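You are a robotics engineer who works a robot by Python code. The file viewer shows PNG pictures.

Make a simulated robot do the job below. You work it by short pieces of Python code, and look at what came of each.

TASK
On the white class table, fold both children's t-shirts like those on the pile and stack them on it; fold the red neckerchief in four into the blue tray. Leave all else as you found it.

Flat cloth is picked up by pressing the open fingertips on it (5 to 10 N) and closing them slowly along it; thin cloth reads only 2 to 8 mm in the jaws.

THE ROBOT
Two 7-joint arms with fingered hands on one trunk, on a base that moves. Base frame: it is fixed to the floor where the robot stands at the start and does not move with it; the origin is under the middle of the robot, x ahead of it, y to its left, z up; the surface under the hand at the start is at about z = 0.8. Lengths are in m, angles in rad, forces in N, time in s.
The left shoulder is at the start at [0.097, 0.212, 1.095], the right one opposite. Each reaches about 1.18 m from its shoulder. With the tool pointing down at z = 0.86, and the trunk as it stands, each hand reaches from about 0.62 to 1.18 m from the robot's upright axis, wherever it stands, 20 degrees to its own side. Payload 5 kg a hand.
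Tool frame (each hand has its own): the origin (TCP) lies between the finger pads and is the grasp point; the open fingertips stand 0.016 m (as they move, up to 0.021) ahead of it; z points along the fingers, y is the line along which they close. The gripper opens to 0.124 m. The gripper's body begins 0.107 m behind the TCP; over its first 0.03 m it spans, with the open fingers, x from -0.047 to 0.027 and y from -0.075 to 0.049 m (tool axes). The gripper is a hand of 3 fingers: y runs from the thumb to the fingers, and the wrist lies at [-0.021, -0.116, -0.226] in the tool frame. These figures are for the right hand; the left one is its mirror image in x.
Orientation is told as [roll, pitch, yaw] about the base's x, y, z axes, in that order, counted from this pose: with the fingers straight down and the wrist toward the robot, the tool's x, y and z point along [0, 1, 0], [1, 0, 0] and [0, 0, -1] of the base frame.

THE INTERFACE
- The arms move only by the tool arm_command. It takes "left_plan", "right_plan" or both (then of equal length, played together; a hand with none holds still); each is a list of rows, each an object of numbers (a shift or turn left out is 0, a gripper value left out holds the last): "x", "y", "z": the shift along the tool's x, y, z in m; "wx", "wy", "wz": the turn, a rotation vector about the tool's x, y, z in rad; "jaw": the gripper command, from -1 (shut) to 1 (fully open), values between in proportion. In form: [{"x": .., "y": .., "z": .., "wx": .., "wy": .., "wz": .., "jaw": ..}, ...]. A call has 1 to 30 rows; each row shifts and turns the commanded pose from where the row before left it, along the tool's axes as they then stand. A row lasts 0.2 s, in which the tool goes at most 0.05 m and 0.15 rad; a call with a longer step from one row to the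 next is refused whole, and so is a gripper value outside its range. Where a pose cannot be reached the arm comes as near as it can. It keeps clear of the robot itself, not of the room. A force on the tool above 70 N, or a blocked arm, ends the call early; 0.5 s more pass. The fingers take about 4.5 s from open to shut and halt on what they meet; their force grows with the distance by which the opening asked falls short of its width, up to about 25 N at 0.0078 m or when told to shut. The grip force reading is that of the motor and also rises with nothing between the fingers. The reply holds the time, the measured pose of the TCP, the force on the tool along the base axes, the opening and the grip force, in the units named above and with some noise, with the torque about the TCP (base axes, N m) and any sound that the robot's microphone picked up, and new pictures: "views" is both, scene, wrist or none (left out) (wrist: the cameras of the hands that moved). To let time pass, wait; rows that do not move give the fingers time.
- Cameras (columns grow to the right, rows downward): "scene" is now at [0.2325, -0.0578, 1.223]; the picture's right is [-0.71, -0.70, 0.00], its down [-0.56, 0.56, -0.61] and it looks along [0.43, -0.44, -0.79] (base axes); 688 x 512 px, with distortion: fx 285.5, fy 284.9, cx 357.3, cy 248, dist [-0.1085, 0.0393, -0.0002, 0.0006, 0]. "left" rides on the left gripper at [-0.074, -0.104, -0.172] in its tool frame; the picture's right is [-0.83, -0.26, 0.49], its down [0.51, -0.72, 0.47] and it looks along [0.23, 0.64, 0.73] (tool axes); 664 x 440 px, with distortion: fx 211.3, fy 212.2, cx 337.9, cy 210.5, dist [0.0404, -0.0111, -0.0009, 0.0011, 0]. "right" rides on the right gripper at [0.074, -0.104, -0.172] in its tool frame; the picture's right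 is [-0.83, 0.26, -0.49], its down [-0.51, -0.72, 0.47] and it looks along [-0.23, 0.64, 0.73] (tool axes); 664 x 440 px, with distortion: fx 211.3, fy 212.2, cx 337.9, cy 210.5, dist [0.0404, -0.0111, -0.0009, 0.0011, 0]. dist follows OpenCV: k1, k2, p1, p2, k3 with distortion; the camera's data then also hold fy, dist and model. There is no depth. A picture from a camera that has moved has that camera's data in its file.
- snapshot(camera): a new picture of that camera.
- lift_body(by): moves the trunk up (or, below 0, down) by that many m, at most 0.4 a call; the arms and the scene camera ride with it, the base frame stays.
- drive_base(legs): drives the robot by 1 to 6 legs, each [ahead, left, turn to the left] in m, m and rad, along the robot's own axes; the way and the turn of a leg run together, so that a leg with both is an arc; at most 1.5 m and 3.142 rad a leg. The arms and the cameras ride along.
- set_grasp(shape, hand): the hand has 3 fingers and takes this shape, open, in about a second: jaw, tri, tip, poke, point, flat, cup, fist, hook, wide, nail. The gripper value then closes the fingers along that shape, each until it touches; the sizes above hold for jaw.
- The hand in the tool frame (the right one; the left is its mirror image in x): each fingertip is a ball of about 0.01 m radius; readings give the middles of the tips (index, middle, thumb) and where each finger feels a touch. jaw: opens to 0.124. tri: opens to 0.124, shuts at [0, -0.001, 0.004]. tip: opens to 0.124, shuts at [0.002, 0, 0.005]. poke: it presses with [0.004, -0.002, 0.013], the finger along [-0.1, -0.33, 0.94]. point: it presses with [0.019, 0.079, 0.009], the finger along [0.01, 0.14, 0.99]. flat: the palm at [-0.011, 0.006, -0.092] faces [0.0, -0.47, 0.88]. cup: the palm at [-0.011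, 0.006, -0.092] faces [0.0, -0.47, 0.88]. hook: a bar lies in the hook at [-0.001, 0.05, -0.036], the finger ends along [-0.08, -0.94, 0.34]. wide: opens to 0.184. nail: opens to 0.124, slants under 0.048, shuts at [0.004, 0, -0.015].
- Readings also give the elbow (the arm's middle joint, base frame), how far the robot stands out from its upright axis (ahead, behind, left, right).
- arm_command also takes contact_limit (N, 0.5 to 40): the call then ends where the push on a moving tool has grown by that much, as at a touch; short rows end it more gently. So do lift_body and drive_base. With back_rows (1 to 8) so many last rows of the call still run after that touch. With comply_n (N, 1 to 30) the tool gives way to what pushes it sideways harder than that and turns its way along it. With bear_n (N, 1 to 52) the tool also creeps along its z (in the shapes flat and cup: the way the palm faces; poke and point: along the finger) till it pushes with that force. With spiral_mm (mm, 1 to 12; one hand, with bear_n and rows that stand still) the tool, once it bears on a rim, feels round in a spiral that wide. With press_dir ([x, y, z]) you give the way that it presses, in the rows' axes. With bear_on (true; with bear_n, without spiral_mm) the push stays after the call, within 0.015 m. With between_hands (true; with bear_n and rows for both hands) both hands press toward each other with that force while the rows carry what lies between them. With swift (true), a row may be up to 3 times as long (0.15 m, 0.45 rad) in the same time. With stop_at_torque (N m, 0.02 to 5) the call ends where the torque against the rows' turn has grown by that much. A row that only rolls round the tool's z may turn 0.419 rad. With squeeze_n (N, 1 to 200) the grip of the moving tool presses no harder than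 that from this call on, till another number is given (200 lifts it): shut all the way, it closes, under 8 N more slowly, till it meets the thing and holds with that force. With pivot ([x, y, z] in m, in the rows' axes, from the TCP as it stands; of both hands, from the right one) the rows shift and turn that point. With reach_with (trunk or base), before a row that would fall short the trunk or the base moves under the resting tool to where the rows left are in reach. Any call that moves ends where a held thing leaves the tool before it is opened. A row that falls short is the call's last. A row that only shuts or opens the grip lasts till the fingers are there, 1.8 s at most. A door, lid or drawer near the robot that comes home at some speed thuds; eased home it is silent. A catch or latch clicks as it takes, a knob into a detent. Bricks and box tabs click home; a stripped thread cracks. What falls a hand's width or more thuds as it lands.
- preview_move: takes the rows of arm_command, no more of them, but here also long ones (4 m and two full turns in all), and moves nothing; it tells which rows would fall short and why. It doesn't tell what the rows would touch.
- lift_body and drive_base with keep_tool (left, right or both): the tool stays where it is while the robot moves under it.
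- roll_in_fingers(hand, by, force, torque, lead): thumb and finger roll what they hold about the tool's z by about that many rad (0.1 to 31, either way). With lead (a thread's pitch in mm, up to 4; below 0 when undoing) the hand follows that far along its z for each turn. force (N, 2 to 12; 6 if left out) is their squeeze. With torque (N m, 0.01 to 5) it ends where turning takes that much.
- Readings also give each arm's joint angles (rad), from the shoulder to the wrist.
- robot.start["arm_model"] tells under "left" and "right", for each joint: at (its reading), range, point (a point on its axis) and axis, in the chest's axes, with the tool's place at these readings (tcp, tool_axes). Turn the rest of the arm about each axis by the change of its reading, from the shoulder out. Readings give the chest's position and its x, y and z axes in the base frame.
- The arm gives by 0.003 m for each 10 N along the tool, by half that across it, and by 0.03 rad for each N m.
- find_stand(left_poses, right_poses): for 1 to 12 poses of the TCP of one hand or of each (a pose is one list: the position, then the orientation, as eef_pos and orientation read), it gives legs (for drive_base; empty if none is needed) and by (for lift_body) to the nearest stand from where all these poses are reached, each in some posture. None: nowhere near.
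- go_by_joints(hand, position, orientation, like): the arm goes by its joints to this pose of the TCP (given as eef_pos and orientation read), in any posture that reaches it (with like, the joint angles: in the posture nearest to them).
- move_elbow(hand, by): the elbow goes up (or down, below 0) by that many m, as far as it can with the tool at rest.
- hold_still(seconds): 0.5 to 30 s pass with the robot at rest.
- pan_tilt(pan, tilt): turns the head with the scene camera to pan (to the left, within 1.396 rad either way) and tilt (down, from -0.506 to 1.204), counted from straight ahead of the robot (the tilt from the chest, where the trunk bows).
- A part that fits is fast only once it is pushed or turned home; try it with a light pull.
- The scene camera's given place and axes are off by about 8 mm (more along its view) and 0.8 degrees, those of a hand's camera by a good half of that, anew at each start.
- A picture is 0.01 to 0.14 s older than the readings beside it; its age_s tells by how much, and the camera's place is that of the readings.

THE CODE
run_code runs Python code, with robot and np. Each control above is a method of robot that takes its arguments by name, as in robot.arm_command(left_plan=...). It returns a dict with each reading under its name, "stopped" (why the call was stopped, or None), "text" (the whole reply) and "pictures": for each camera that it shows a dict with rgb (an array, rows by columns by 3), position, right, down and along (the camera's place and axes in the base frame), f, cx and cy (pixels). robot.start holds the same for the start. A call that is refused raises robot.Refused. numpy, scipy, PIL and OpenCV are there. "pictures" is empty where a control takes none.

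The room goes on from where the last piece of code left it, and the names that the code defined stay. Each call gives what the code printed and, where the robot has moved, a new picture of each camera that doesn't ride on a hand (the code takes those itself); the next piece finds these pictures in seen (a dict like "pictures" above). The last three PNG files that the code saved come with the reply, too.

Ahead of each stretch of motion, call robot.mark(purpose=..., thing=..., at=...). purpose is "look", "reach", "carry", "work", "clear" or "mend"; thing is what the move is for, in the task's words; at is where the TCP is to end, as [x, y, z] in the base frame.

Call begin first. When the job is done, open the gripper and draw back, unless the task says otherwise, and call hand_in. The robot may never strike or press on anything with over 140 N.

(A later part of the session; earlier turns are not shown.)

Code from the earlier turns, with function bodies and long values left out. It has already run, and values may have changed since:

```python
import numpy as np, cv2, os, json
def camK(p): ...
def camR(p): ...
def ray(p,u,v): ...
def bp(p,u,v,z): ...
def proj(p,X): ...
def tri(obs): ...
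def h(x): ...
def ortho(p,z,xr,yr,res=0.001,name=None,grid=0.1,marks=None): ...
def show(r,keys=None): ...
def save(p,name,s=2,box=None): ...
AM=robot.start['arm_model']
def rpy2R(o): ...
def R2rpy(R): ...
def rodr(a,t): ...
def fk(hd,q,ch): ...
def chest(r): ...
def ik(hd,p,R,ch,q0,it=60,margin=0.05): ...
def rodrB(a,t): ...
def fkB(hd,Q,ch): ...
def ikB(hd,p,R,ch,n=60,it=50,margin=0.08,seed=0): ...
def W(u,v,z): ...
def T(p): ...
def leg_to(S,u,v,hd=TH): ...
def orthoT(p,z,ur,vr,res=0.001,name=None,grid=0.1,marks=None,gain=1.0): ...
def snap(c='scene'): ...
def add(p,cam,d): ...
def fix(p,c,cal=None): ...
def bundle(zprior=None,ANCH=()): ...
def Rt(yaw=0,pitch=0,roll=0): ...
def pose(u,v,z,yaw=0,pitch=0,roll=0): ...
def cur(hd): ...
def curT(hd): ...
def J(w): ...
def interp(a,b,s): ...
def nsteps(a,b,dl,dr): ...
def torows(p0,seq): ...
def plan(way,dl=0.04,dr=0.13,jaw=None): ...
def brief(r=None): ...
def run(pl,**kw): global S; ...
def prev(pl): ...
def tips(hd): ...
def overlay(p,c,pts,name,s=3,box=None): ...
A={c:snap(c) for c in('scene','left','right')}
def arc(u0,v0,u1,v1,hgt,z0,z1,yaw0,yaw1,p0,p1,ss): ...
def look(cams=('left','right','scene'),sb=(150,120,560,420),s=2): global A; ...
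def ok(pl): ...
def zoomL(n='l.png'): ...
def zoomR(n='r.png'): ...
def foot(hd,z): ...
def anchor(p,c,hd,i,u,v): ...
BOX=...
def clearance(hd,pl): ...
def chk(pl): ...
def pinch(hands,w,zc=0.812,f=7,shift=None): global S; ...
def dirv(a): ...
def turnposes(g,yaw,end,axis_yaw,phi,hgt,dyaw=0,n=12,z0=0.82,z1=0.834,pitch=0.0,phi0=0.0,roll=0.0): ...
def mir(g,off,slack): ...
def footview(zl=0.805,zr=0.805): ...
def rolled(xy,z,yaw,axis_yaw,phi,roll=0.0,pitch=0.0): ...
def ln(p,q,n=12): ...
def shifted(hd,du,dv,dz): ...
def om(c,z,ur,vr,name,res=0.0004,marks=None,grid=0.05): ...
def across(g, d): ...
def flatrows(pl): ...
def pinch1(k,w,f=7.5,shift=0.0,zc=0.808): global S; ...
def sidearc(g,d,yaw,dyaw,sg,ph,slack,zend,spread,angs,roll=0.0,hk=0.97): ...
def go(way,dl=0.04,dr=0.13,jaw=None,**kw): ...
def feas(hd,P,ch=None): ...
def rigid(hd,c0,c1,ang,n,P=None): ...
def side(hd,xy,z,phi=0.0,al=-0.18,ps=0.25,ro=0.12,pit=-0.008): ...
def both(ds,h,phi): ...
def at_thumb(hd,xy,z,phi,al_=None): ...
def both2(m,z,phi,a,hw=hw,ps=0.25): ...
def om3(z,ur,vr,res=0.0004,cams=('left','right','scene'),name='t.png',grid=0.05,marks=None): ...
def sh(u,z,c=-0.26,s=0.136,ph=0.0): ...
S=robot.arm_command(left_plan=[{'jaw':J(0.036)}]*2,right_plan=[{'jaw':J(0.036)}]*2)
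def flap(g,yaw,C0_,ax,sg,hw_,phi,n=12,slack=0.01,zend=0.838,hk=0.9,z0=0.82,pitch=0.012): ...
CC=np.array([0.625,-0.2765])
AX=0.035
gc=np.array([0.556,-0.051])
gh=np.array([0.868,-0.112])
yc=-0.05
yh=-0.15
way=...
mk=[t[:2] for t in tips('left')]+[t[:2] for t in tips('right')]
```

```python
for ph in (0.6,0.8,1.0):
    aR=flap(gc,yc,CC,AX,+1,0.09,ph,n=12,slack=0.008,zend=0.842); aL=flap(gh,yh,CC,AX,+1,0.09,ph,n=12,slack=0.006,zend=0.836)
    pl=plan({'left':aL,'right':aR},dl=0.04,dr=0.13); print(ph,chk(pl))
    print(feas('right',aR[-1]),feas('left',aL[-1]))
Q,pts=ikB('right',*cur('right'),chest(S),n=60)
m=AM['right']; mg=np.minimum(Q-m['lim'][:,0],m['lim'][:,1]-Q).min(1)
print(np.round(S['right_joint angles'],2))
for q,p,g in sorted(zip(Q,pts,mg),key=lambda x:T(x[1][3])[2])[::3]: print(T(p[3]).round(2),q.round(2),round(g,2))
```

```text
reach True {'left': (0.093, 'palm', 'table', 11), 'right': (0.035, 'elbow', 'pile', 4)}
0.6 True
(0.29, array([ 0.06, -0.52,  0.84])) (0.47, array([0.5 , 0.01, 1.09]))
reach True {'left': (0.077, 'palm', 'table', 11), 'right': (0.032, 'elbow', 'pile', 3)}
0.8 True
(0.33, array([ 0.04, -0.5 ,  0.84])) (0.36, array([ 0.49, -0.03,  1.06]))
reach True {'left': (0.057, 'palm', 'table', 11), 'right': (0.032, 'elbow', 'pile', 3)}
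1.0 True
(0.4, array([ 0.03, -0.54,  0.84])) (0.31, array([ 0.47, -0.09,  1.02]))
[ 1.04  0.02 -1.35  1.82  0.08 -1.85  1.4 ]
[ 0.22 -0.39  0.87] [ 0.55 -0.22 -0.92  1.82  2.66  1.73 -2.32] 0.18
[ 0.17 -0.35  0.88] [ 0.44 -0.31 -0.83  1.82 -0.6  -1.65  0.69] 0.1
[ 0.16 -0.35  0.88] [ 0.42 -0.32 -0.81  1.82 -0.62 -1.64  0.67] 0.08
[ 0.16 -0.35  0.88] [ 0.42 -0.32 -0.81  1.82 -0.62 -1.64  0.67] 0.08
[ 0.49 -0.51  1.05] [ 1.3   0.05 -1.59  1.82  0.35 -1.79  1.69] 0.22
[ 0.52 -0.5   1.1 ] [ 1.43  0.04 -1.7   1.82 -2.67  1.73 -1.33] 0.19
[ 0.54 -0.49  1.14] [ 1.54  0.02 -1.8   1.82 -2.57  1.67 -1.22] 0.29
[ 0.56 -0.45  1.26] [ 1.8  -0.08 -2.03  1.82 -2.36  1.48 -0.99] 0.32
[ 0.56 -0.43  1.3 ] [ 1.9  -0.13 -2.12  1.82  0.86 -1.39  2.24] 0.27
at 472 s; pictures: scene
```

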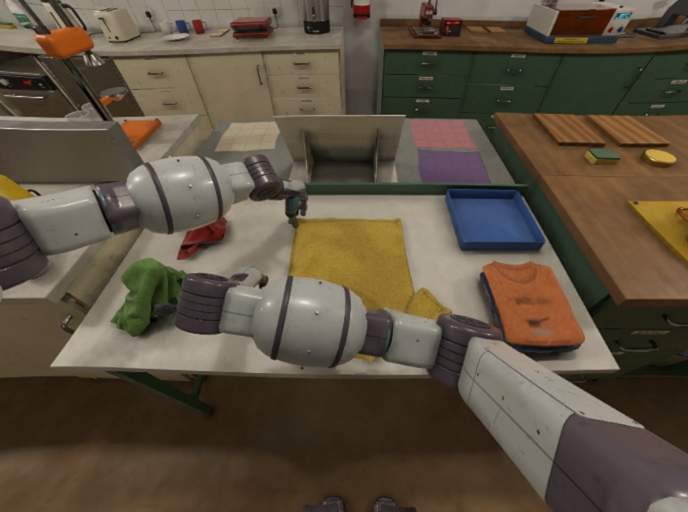

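```python
go({'left':[pose(gh[0]-0.003,gh[1]-0.003,0.828,yh,0.012,0)],'right':[pose(*gc,0.831,yc,0.012,0)]},dl=0.012)
pinch(['left','right'],0.034,zc=0.812,f=7)
gh2=curT('left')[:2]; gc2=curT('right')[:2]
aR=flap(gc2,yc,CC,AX,+1,0.09,1.0,n=12,slack=0.010,zend=0.84,hk=0.93); aL=flap(gh2,yh,CC,AX,+1,0.09,0.9,n=12,slack=0.008,zend=0.834,hk=0.95)
robot.mark(purpose='work',thing='yellow t-shirt',at=[float(x) for x in aR[-1][0]])
go({'left':aL[:6],'right':aR[:6]},dl=0.03,dr=0.13)
look(['left','right'])
```

```text
reach True {'left': (0.106, 'palm', 'table', 1), 'right': (0.081, 'elbow', 'table', 1)}
t 473.2 stopped None
  left [ 0.8645 -0.1159  0.8281 -0.148   0.015  -0.002 ] F [0.5, -0.2, -0.2] w 0.0346 g 0.1 elb [0.44 0.2  1.19]
  right [ 0.5563 -0.052   0.8307 -0.053   0.01   -0.002 ] F [0.2, 0.1, -0.2] w 0.0312 g 0.1 elb [ 0.41 -0.5   0.96]
t 474.8 stopped stopped in row 5 (right hand): the force on the tool changed by as much as was asked; the commanded pose now lies on the row's line, as far along as the tool got
  left [ 0.864  -0.116   0.8158 -0.148   0.015  -0.003 ] F [0.1, -0.4, 0.3] w 0.0346 g 0.2 elb [0.44 0.2  1.18]
  right [ 0.5559 -0.0518  0.8181 -0.051   0.011  -0.002 ] F [0.0, -0.2, 1.0] w 0.0319 g 0.1 elb [ 0.4  -0.5   0.95]
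t 479.7 stopped None
  left [ 0.8639 -0.1171  0.8145 -0.15    0.014  -0.003 ] F [-2.0, 0.6, 6.7] w 0.0 g 25.4 elb [0.44 0.2  1.18]
  right [ 0.5559 -0.0517  0.8179 -0.051   0.007  -0.    ] F [1.9, -1.2, 7.0] w 0.0 g 24.8 elb [ 0.4  -0.5   0.95]
reach True {'left': (0.103, 'palm', 'table', 0), 'right': (0.033, 'elbow', 'pile', 6)}
t 483.3 stopped None
  left [ 0.8662 -0.1747  0.8775 -0.122   0.098   0.513 ] F [-0.4, -0.1, -0.2] w 0.0 g 24.6 elb [0.52 0.09 1.22]
  right [ 0.561  -0.1867  0.949  -0.028   0.058   0.572 ] F [1.0, -0.4, -0.3] w 0.0 g 25.0 elb [ 0.33 -0.71  0.95]
at 483 s; pictures: scene, l.png, r.png
```

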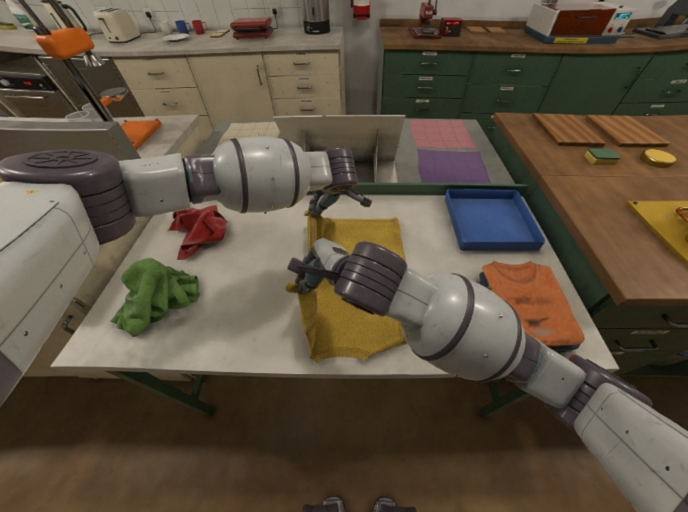

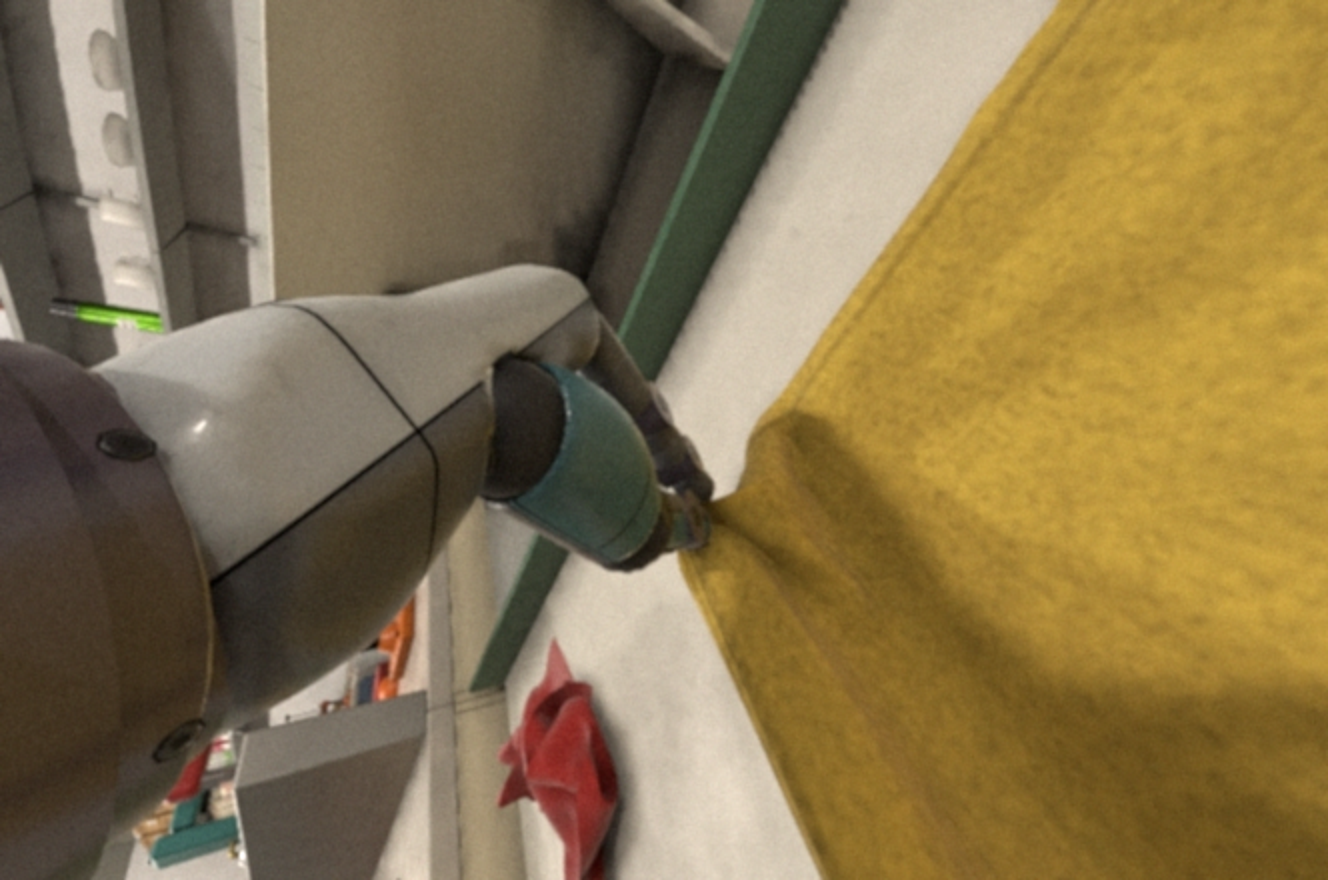

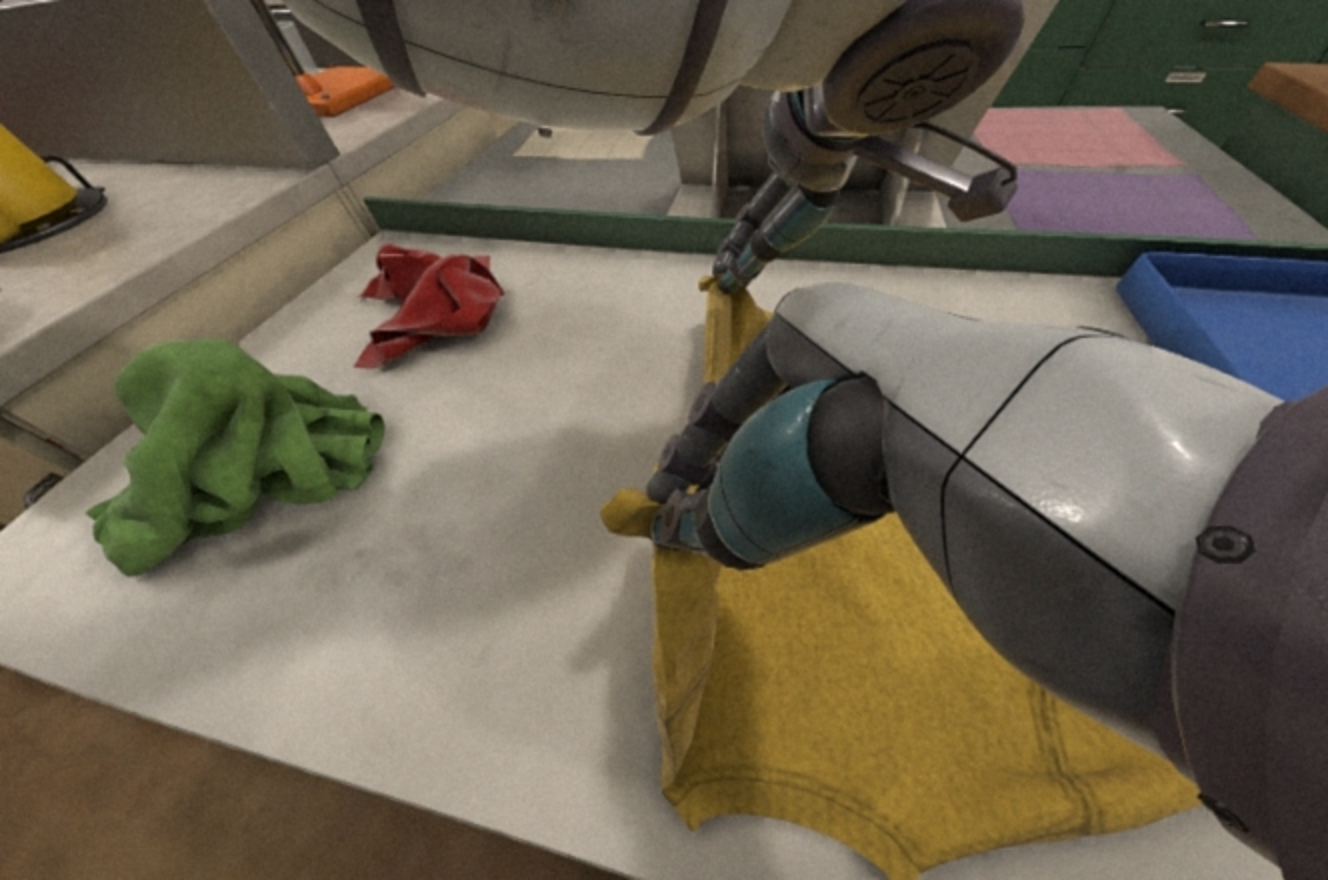

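```python
go({'left':aL[6:],'right':aR[6:]},dl=0.025,dr=0.13)
look(['left','right'])
def ln2(o,n=10): return [CC+dirv(AX)*s+dirv(AX+np.pi/2)*o for s in np.linspace(-0.19,0.29,n)]
om3(0.808,(0.40,0.96),(-0.42,-0.08),0.0006,marks=ln2(0.095))
```

```text
reach True {'left': (0.066, 'palm', 'table', 11), 'right': (0.06, 'palm', 'table', 11)}
t 486.1 stopped None
  left [ 0.8679 -0.2314  0.8337 -0.075   0.15    0.897 ] F [-1.2, -0.4, -0.3] w 0.0 g 25.2 elb [ 0.55 -0.05  1.19]
  right [ 0.5637 -0.3157  0.84   -0.008   0.083   1.005 ] F [1.3, 0.0, 0.6] w 0.0 g 24.8 elb [ 0.17 -0.86  0.99]
at 486 s; pictures: scene, l.png, r.png, t.png
```

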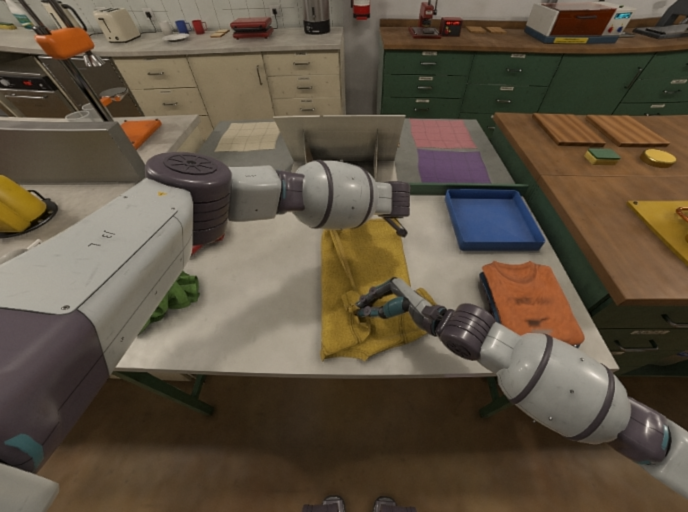

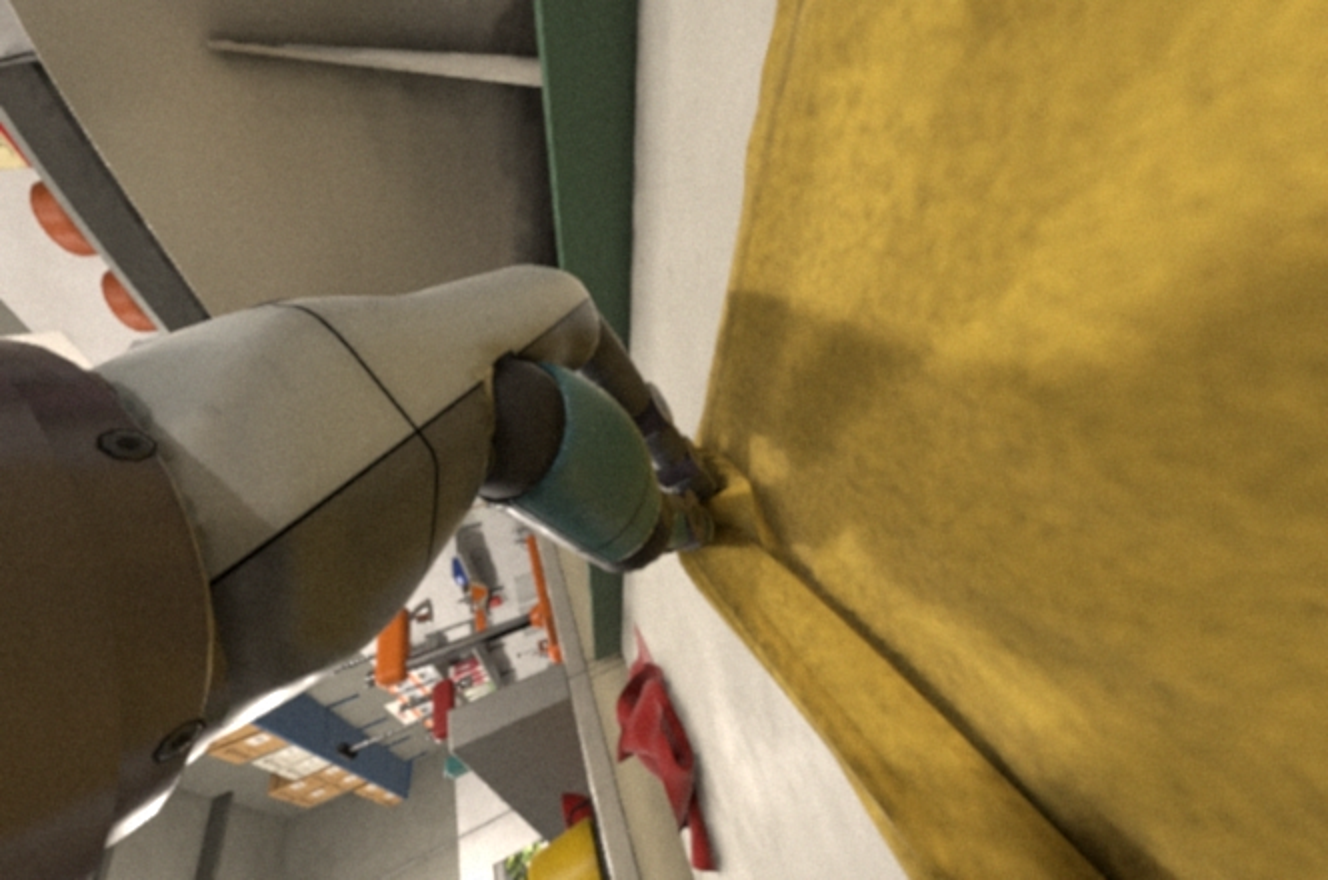

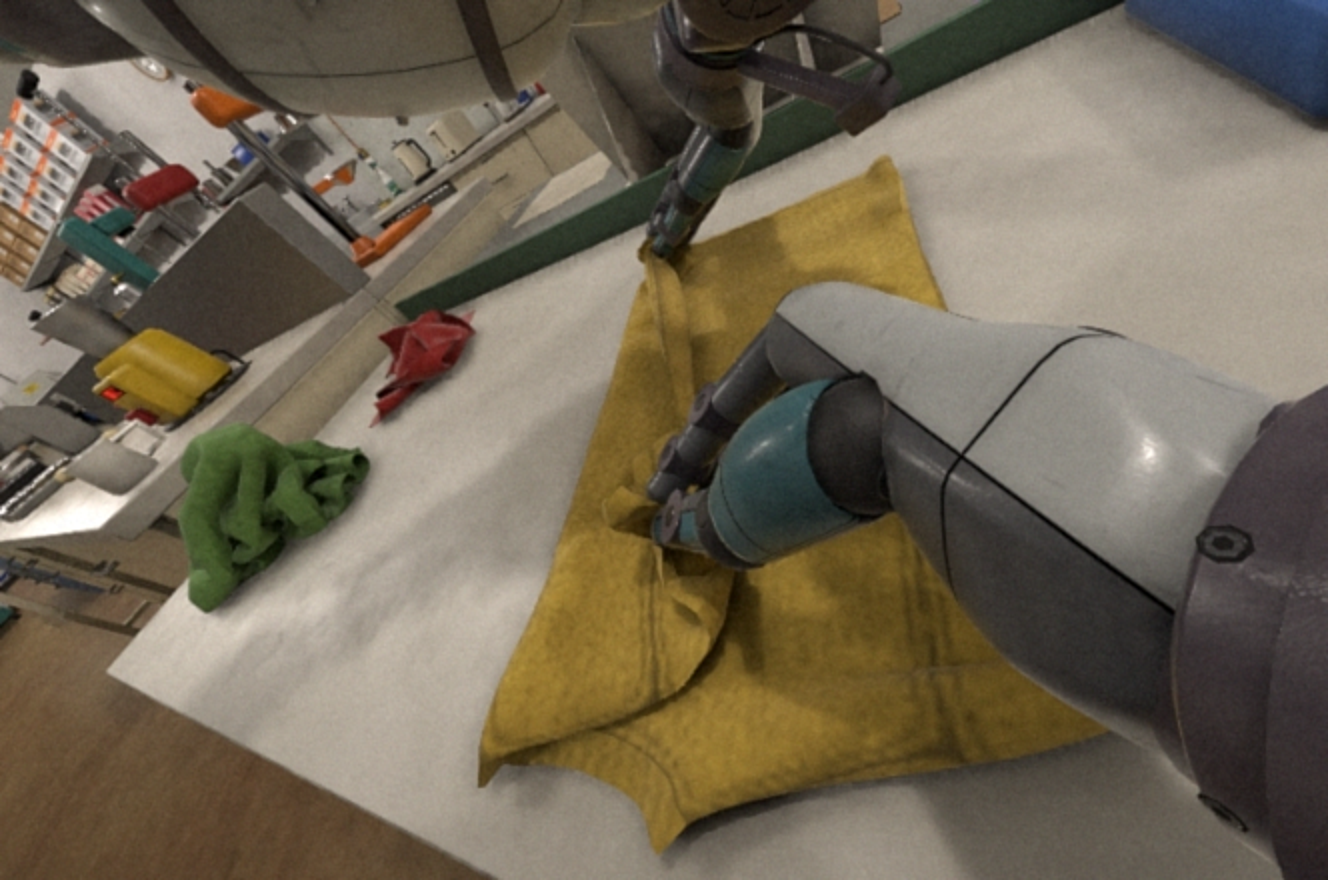

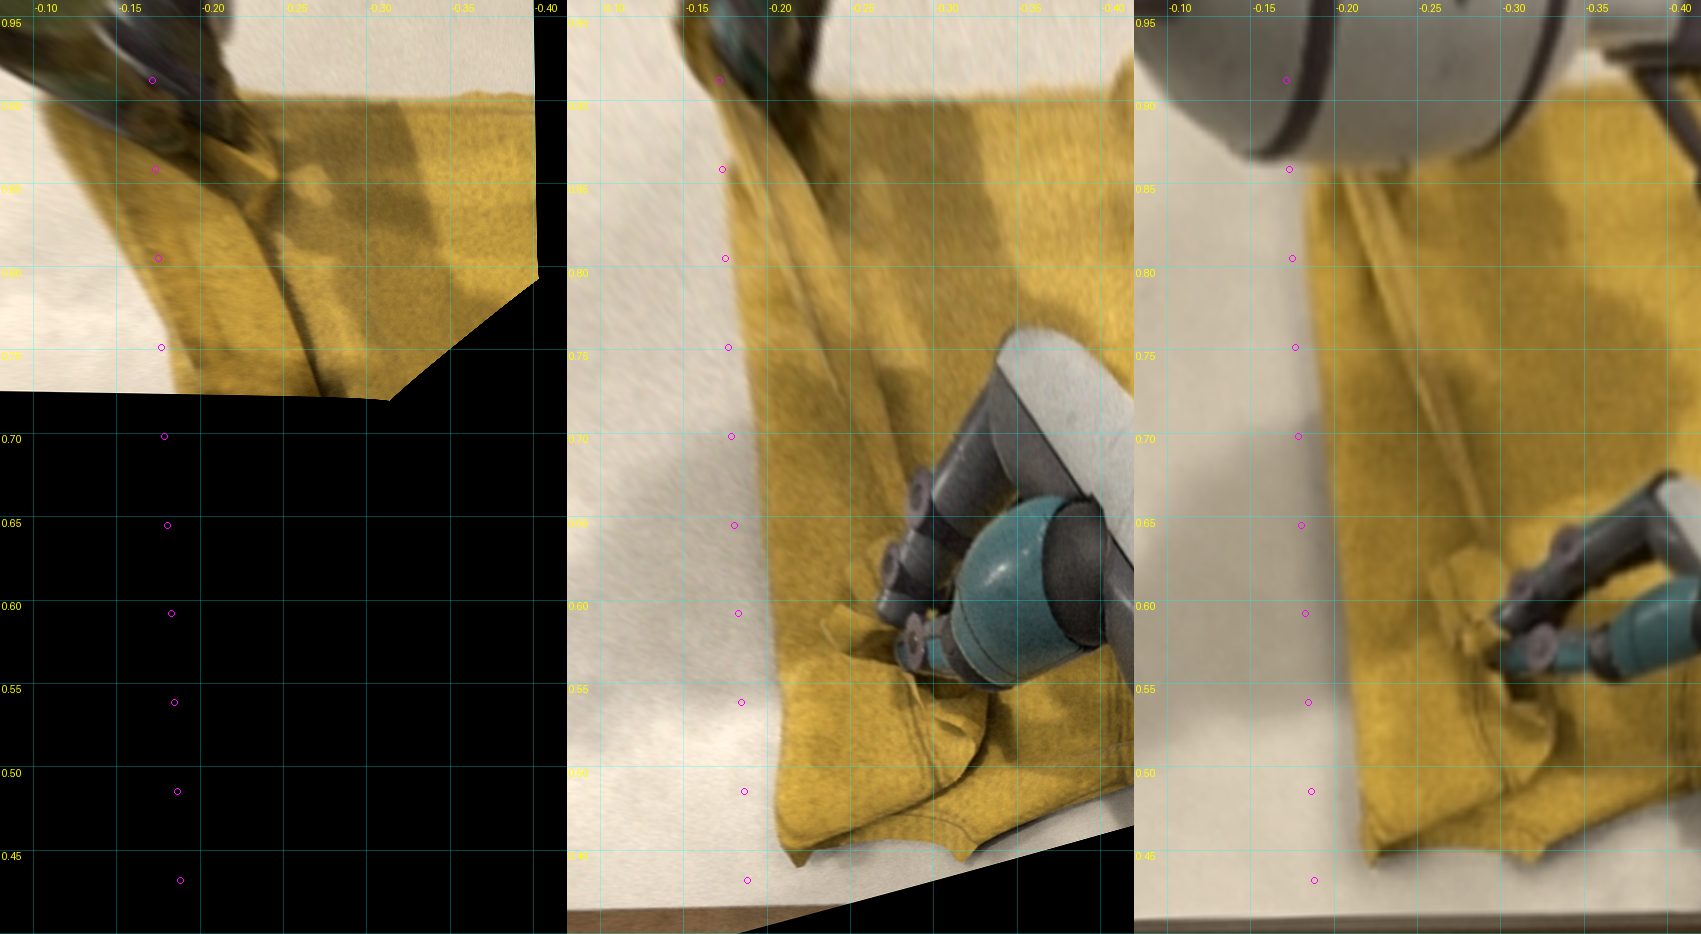

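```python
def fp(u,v,z,yaw,phi,ax=None): return rolled((u,v),z,yaw,AX if ax is None else ax,phi,0.0,0.012)
pR=[(0.568,-0.28,0.90,0.85),(0.57,-0.21,0.935,0.6),(0.569,-0.155,0.918,0.45),(0.571,-0.20,0.908,0.7),(0.573,-0.26,0.876,0.95),(0.574,-0.318,0.845,1.1)]
pL=[(0.867,-0.215,0.858,0.75),(0.866,-0.18,0.87,0.55),(0.866,-0.158,0.863,0.45),(0.866,-0.185,0.86,0.62),(0.867,-0.212,0.849,0.8),(0.868,-0.238,0.835,0.95)]
robot.mark(purpose='mend',thing='yellow t-shirt',at=[float(x) for x in W(*pR[-1][:3])])
go({'left':[fp(*p[:3],yh,p[3]) for p in pL],'right':[fp(*p[:3],yc,p[3]) for p in pR]},dl=0.022,dr=0.1)
look(['right'])
om3(0.808,(0.40,0.96),(-0.42,-0.08),0.0006,marks=ln2(0.095))
```

```text
reach True {'left': (0.062, 'palm', 'table', 20), 'right': (0.05, 'elbow', 'pile', 10)}
t 490.9 stopped None
  left [ 0.8682 -0.2365  0.8351 -0.058   0.159   0.935 ] F [-0.5, -0.3, -0.7] w 0.0 g 24.9 elb [ 0.55 -0.06  1.19]
  right [ 0.574  -0.3172  0.8448  0.014   0.082   1.092 ] F [0.5, -0.1, -0.1] w 0.0 g 25.3 elb [ 0.19 -0.87  1.  ]
at 491 s; pictures: scene, r.png, t.png
```

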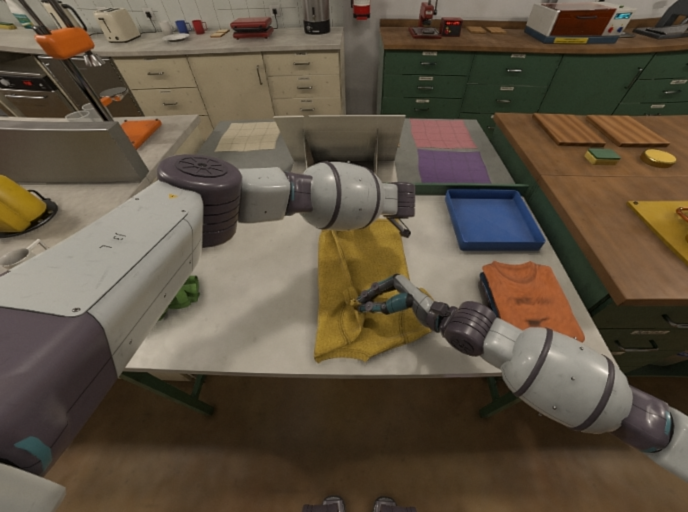

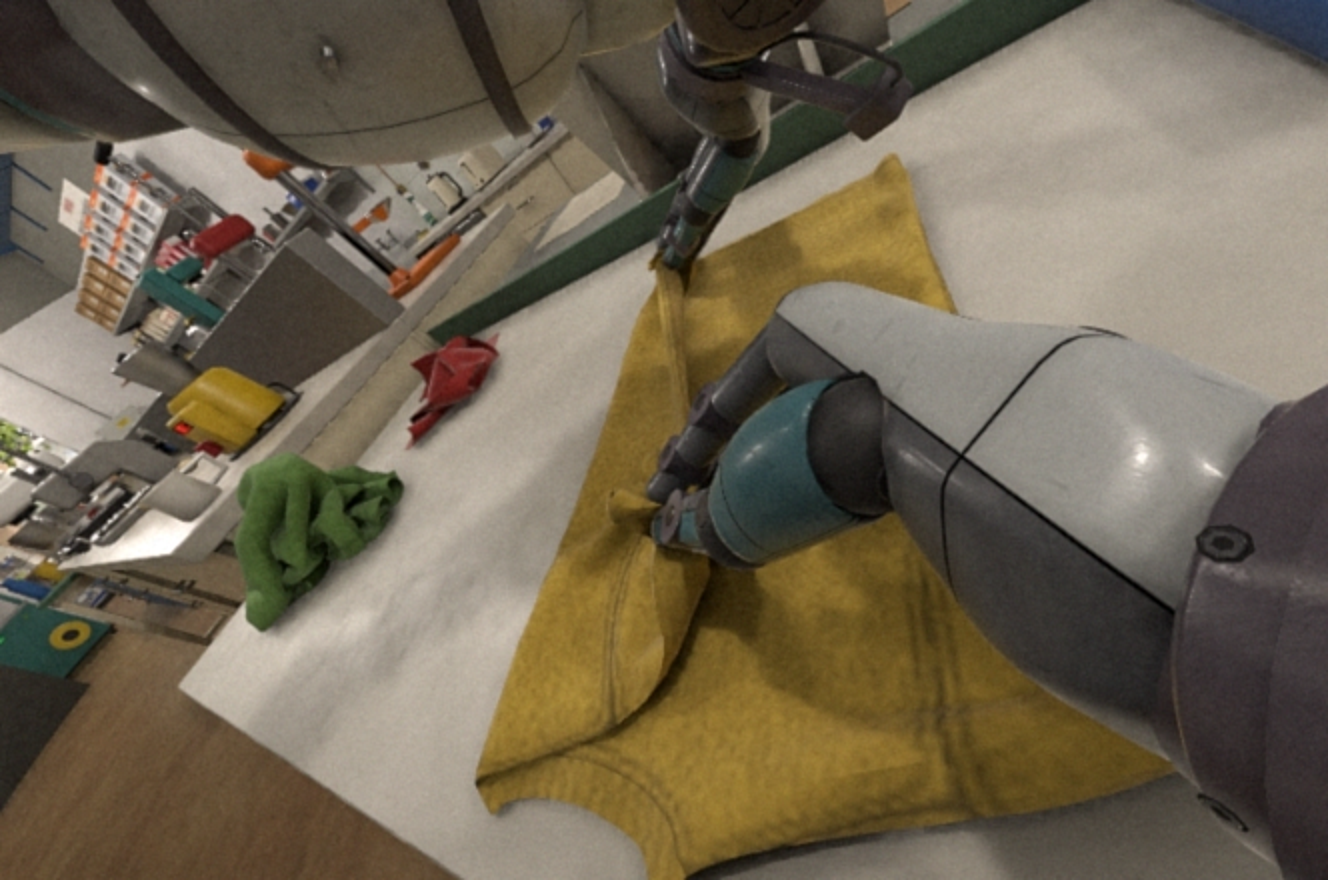

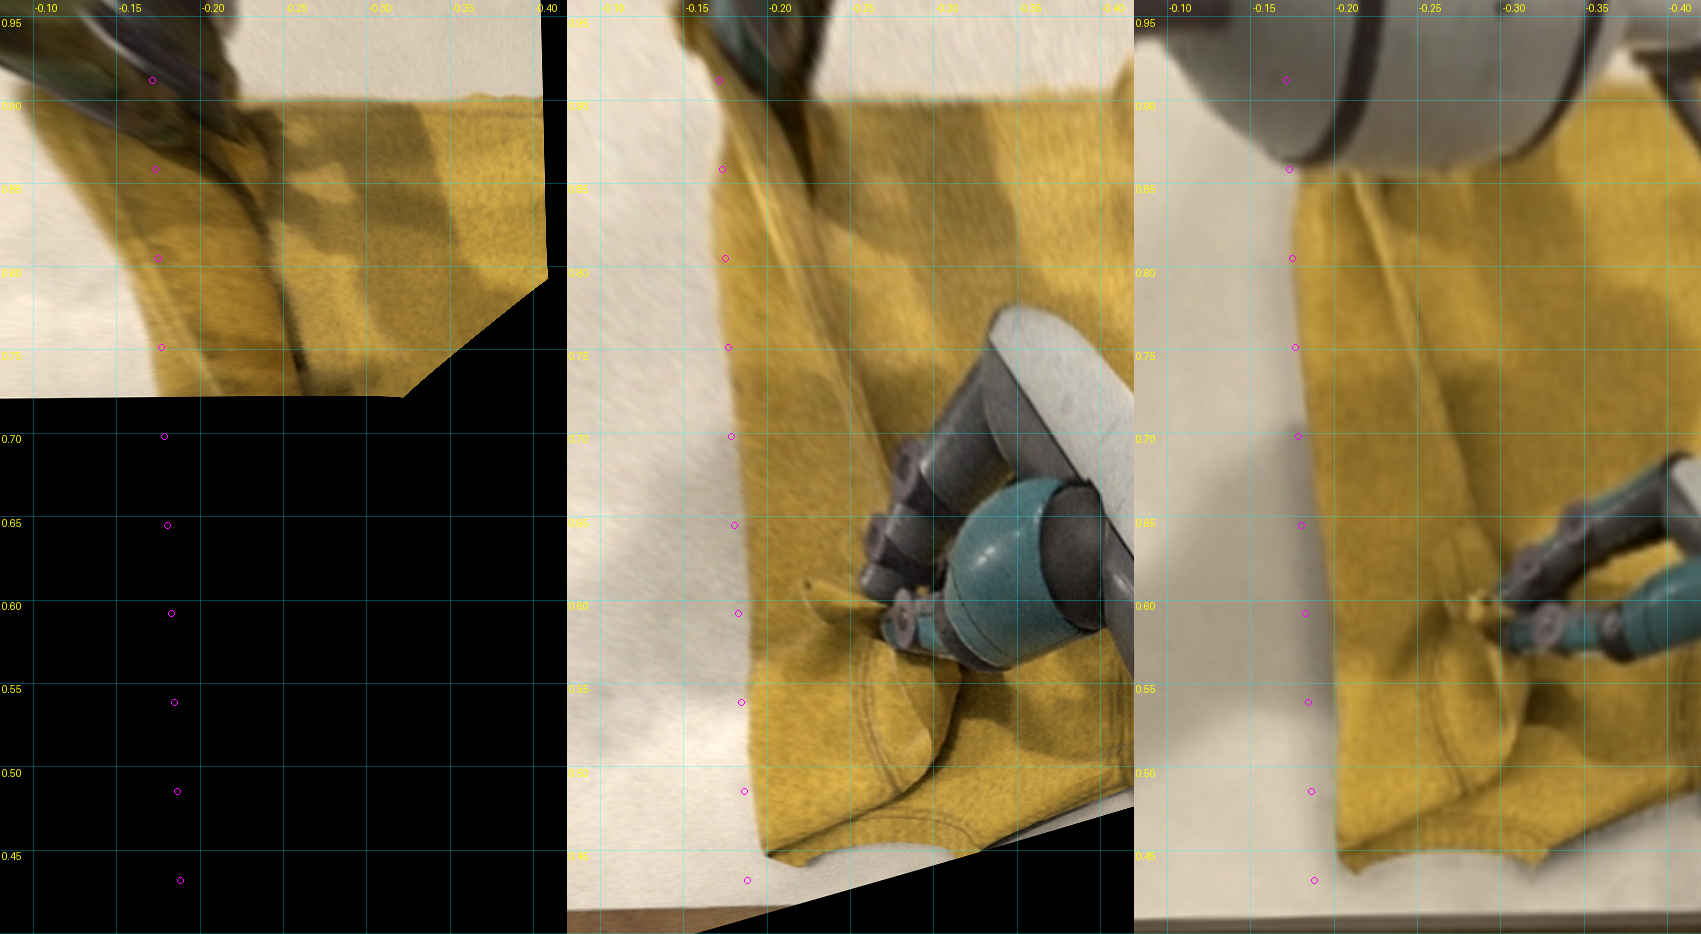

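```python
robot.mark(purpose='clear',thing='yellow t-shirt',at=[float(x) for x in W(0.57,-0.30,0.88)])
go({'left':[fp(0.872,-0.243,0.830,yh,0.95)],'right':[fp(0.572,-0.337,0.836,yc,1.15)]},dl=0.01,dr=0.1)
S=robot.arm_command(left_plan=[{'jaw':J(0.04)}]*2,right_plan=[{'jaw':J(0.04)}]*2); brief()
assert min(S['left_gripper_width'],S['right_gripper_width'])>0.03
go({'left':[fp(0.875,-0.262,0.838,yh,0.9),fp(0.875,-0.275,0.868,yh,0.6),fp(0.865,-0.25,0.885,yh,0.2)],
    'right':[fp(0.57,-0.36,0.842,yc,1.1),fp(0.57,-0.372,0.872,yc,0.8),fp(0.565,-0.34,0.895,yc,0.35)]},dl=0.018,dr=0.13)
look(['left','right'])
om3(0.81,(0.40,0.96),(-0.44,-0.12),0.0006,marks=ln2(0.095))
```

```text
reach True {'left': (0.057, 'palm', 'table', 2), 'right': (0.021, 'wrist', 'pile', 2)}
t 492.8 stopped None
  left [ 0.8718 -0.2441  0.8292 -0.065   0.159   0.944 ] F [-1.0, 0.0, -0.8] w 0.0 g 24.6 elb [ 0.55 -0.07  1.19]
  right [ 0.5718 -0.3353  0.8358  0.01    0.08    1.157 ] F [1.0, -0.3, 0.1] w 0.0 g 25.1 elb [ 0.18 -0.88  1.01]
t 494.3 stopped None
  left [ 0.8721 -0.2439  0.8292 -0.065   0.159   0.944 ] F [0.4, -0.1, -0.7] w 0.0403 g 0.0 elb [ 0.55 -0.07  1.19]
  right [ 0.5717 -0.3357  0.8358  0.01    0.08    1.155 ] F [-0.3, -0.1, -0.2] w 0.0403 g 0.0 elb [ 0.18 -0.88  1.01]
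reach True {'left': (0.063, 'palm', 'table', 0), 'right': (0.019, 'wrist', 'pile', 0)}
t 496.7 stopped None
  left [ 0.8649 -0.2509  0.8855 -0.144   0.047   0.201 ] F [0.6, -0.6, -0.4] w 0.0403 g 0.1 elb [0.51 0.1  1.2 ]
  right [ 0.5649 -0.3408  0.8943 -0.047   0.042   0.349 ] F [-0.3, 0.4, 0.4] w 0.0403 g 0.0 elb [ 0.29 -0.83  1.01]
at 497 s; pictures: scene, l.png, r.png, t.png
```

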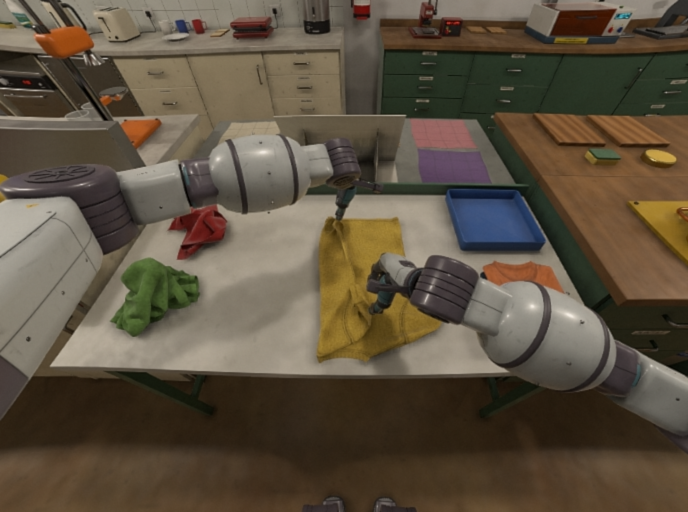

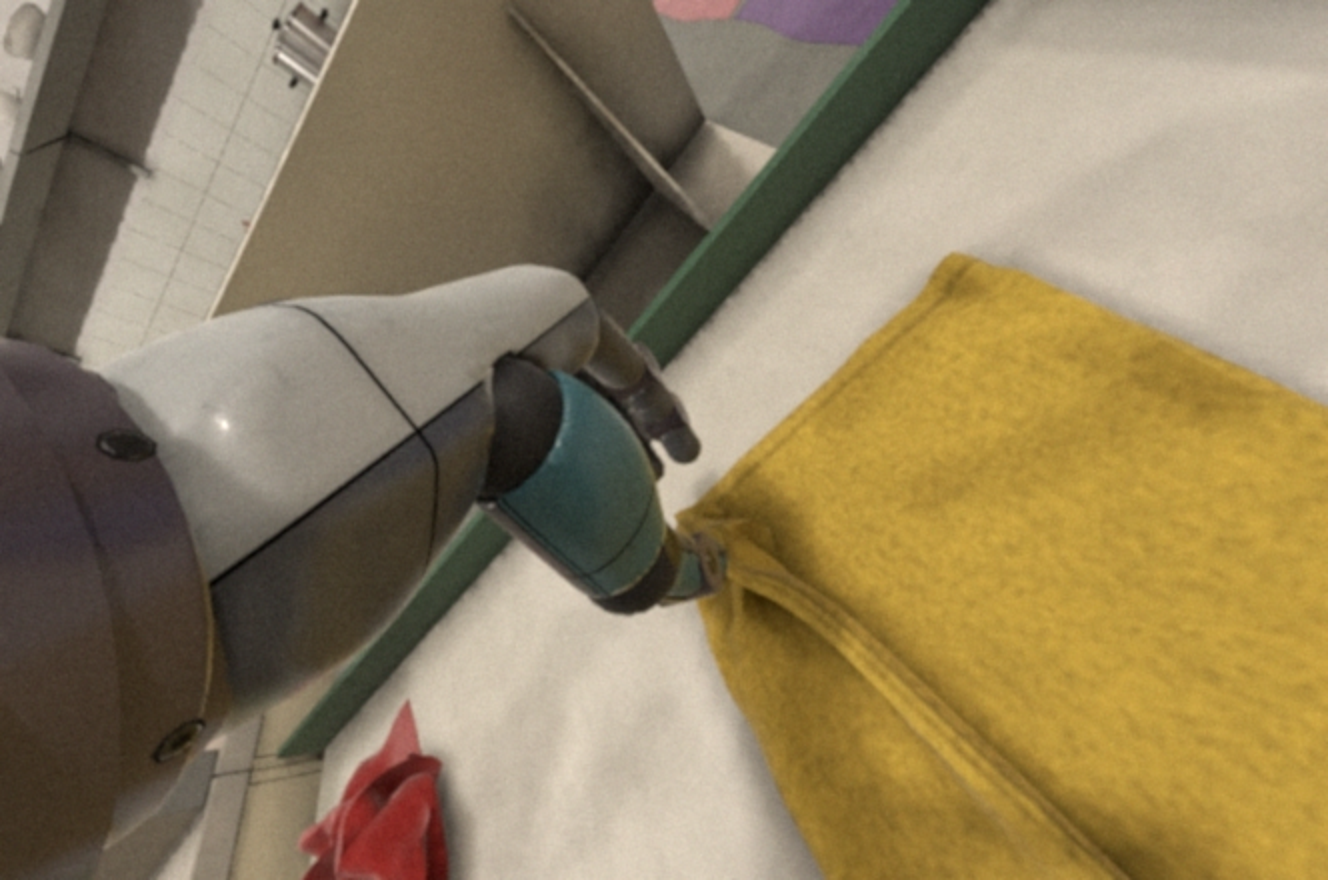

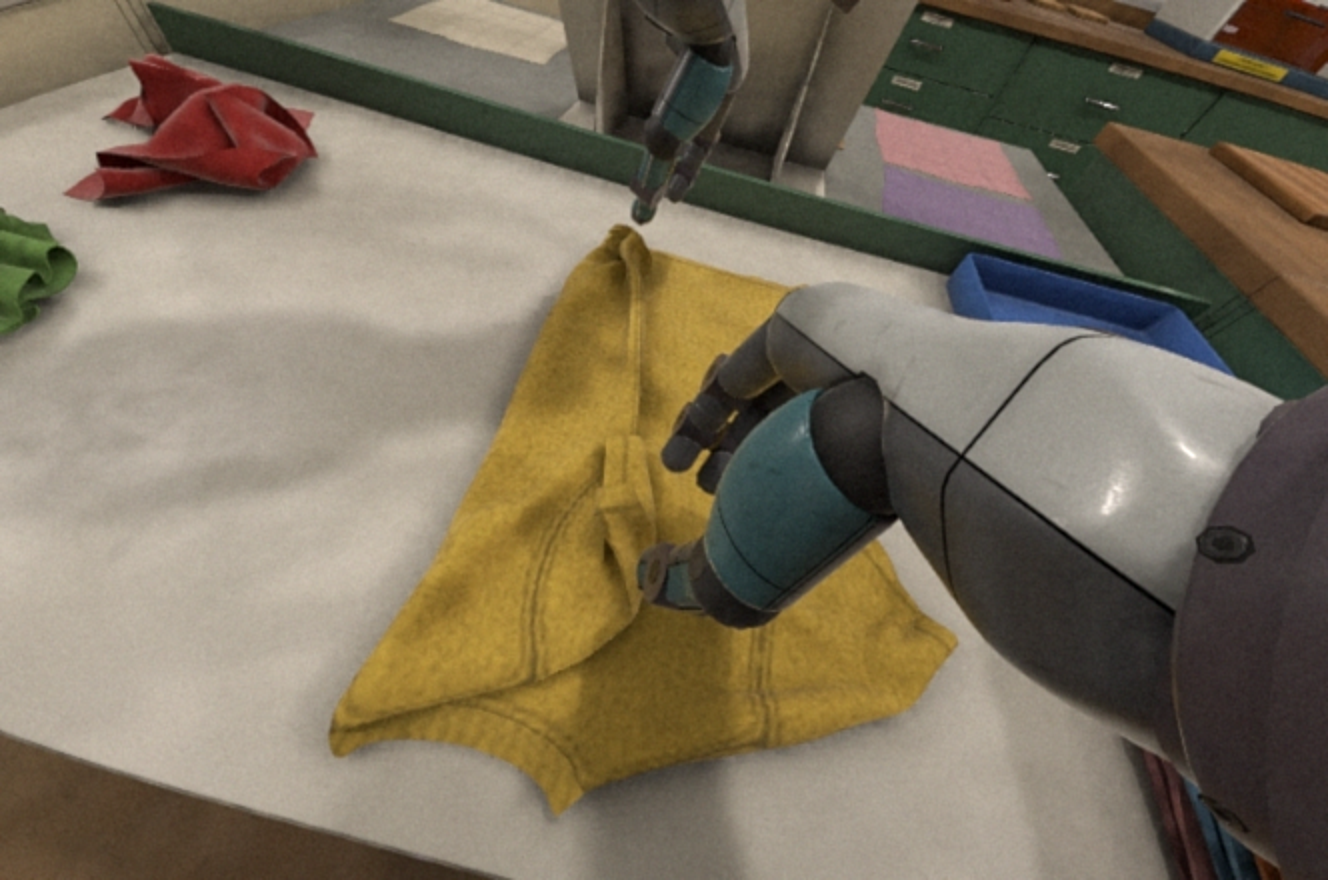

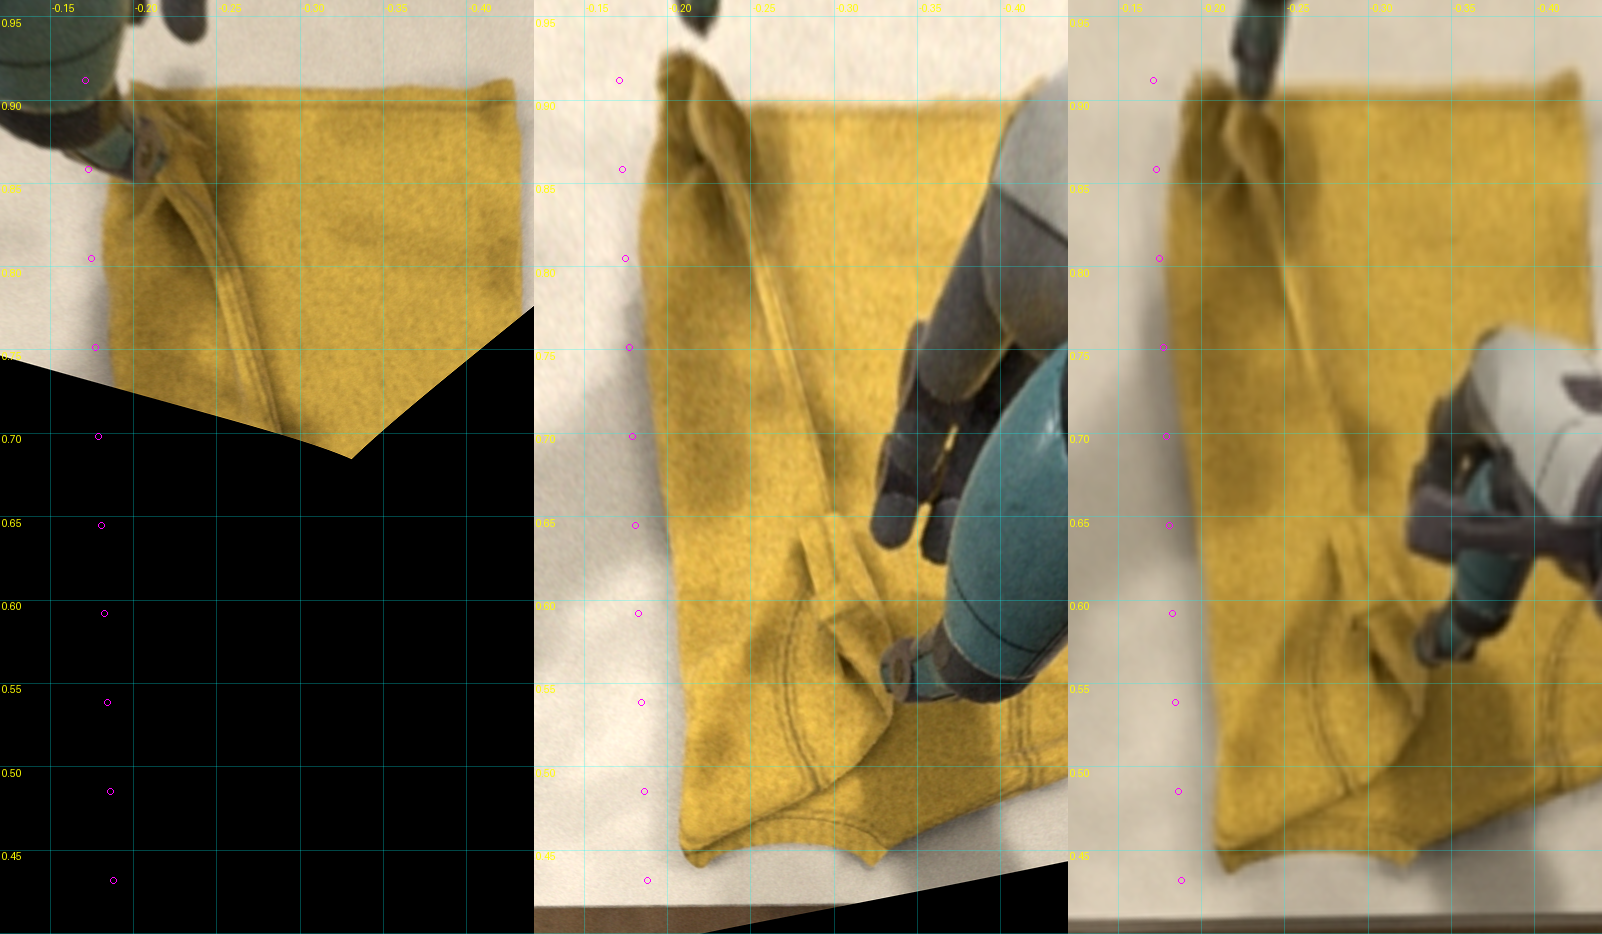

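```python
save(A['right'],'r.png',10,(275,100,355,170)); save(A['left'],'l.png',8,(325,230,445,340)); save(A['scene'],'a.png',12,(305,205,375,260))
def tflap(g,yaw,hw_,sg,phi,short=0.02,zend=0.84,z0=0.82,hk=0.82,du=0.0,C0_=None,ax=None,n=4):
    """flat, near-triangular fold path"""
    C0_=CC if C0_ is None else C0_; ax=AX if ax is None else ax
    d=dirv(ax); nn=dirv(ax+np.pi/2)*sg; g=np.array(g); r=(g-C0_)@nn-hw_; f=g-nn*r; out=[]
    key=[(0.93,0.22,0.05),(0.68,0.55,0.17),(0.38,0.88,0.32),(0.1,1.0,0.46),(-0.22,0.88,0.64),(-0.55,0.55,0.82),(-0.8,0.25,0.94),(-1,0,1)]
    for i,(a,h,s) in enumerate(key):
        x=a*r if a>0 else a*(r-short); z=z0+(zend-z0)*max(0,-a)+h*hk*r
        out.append(rolled(f+nn*x+d*du*min(1,s*2),z,yaw,ax,sg*phi*s,0.0,0.012))
    return out
gc=np.array([0.583,-0.492]); gh=np.array([0.868,-0.415])
for y in (0.1,0.3):
    print(y,[feas('left',p) for p in [pose(*gc,0.82,y)]+tflap(gc,y,0.092,-1,1.0)[3::4]])
    print(y,[feas('right',p) for p in [pose(*gh,0.82,y)]+tflap(gh,y,0.092,-1,0.9)[3::4]])
```

```text
0.1 [(0.45, array([ 0.57, -0.1 ,  1.25])), (0.25, array([ 0.2 , -0.03,  0.86])), (0.4, array([0.06, 0.11, 0.89]))]
0.1 [(0.48, array([ 0.51, -0.76,  1.24])), (0.53, array([ 0.5 , -0.67,  1.11])), (0.34, array([ 0.45, -0.49,  1.  ]))]
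0.3 [(0.43, array([ 0.56, -0.12,  1.23])), (0.26, array([ 0.23, -0.02,  0.87])), (0.37, array([0.06, 0.1 , 0.88]))]
0.3 [(0.93, array([ 0.41, -0.74,  1.03])), (0.74, array([ 0.53, -0.69,  1.19])), (0.34, array([ 0.48, -0.53,  1.03]))]
at 497 s; pictures: r.png, l.png, a.png
```

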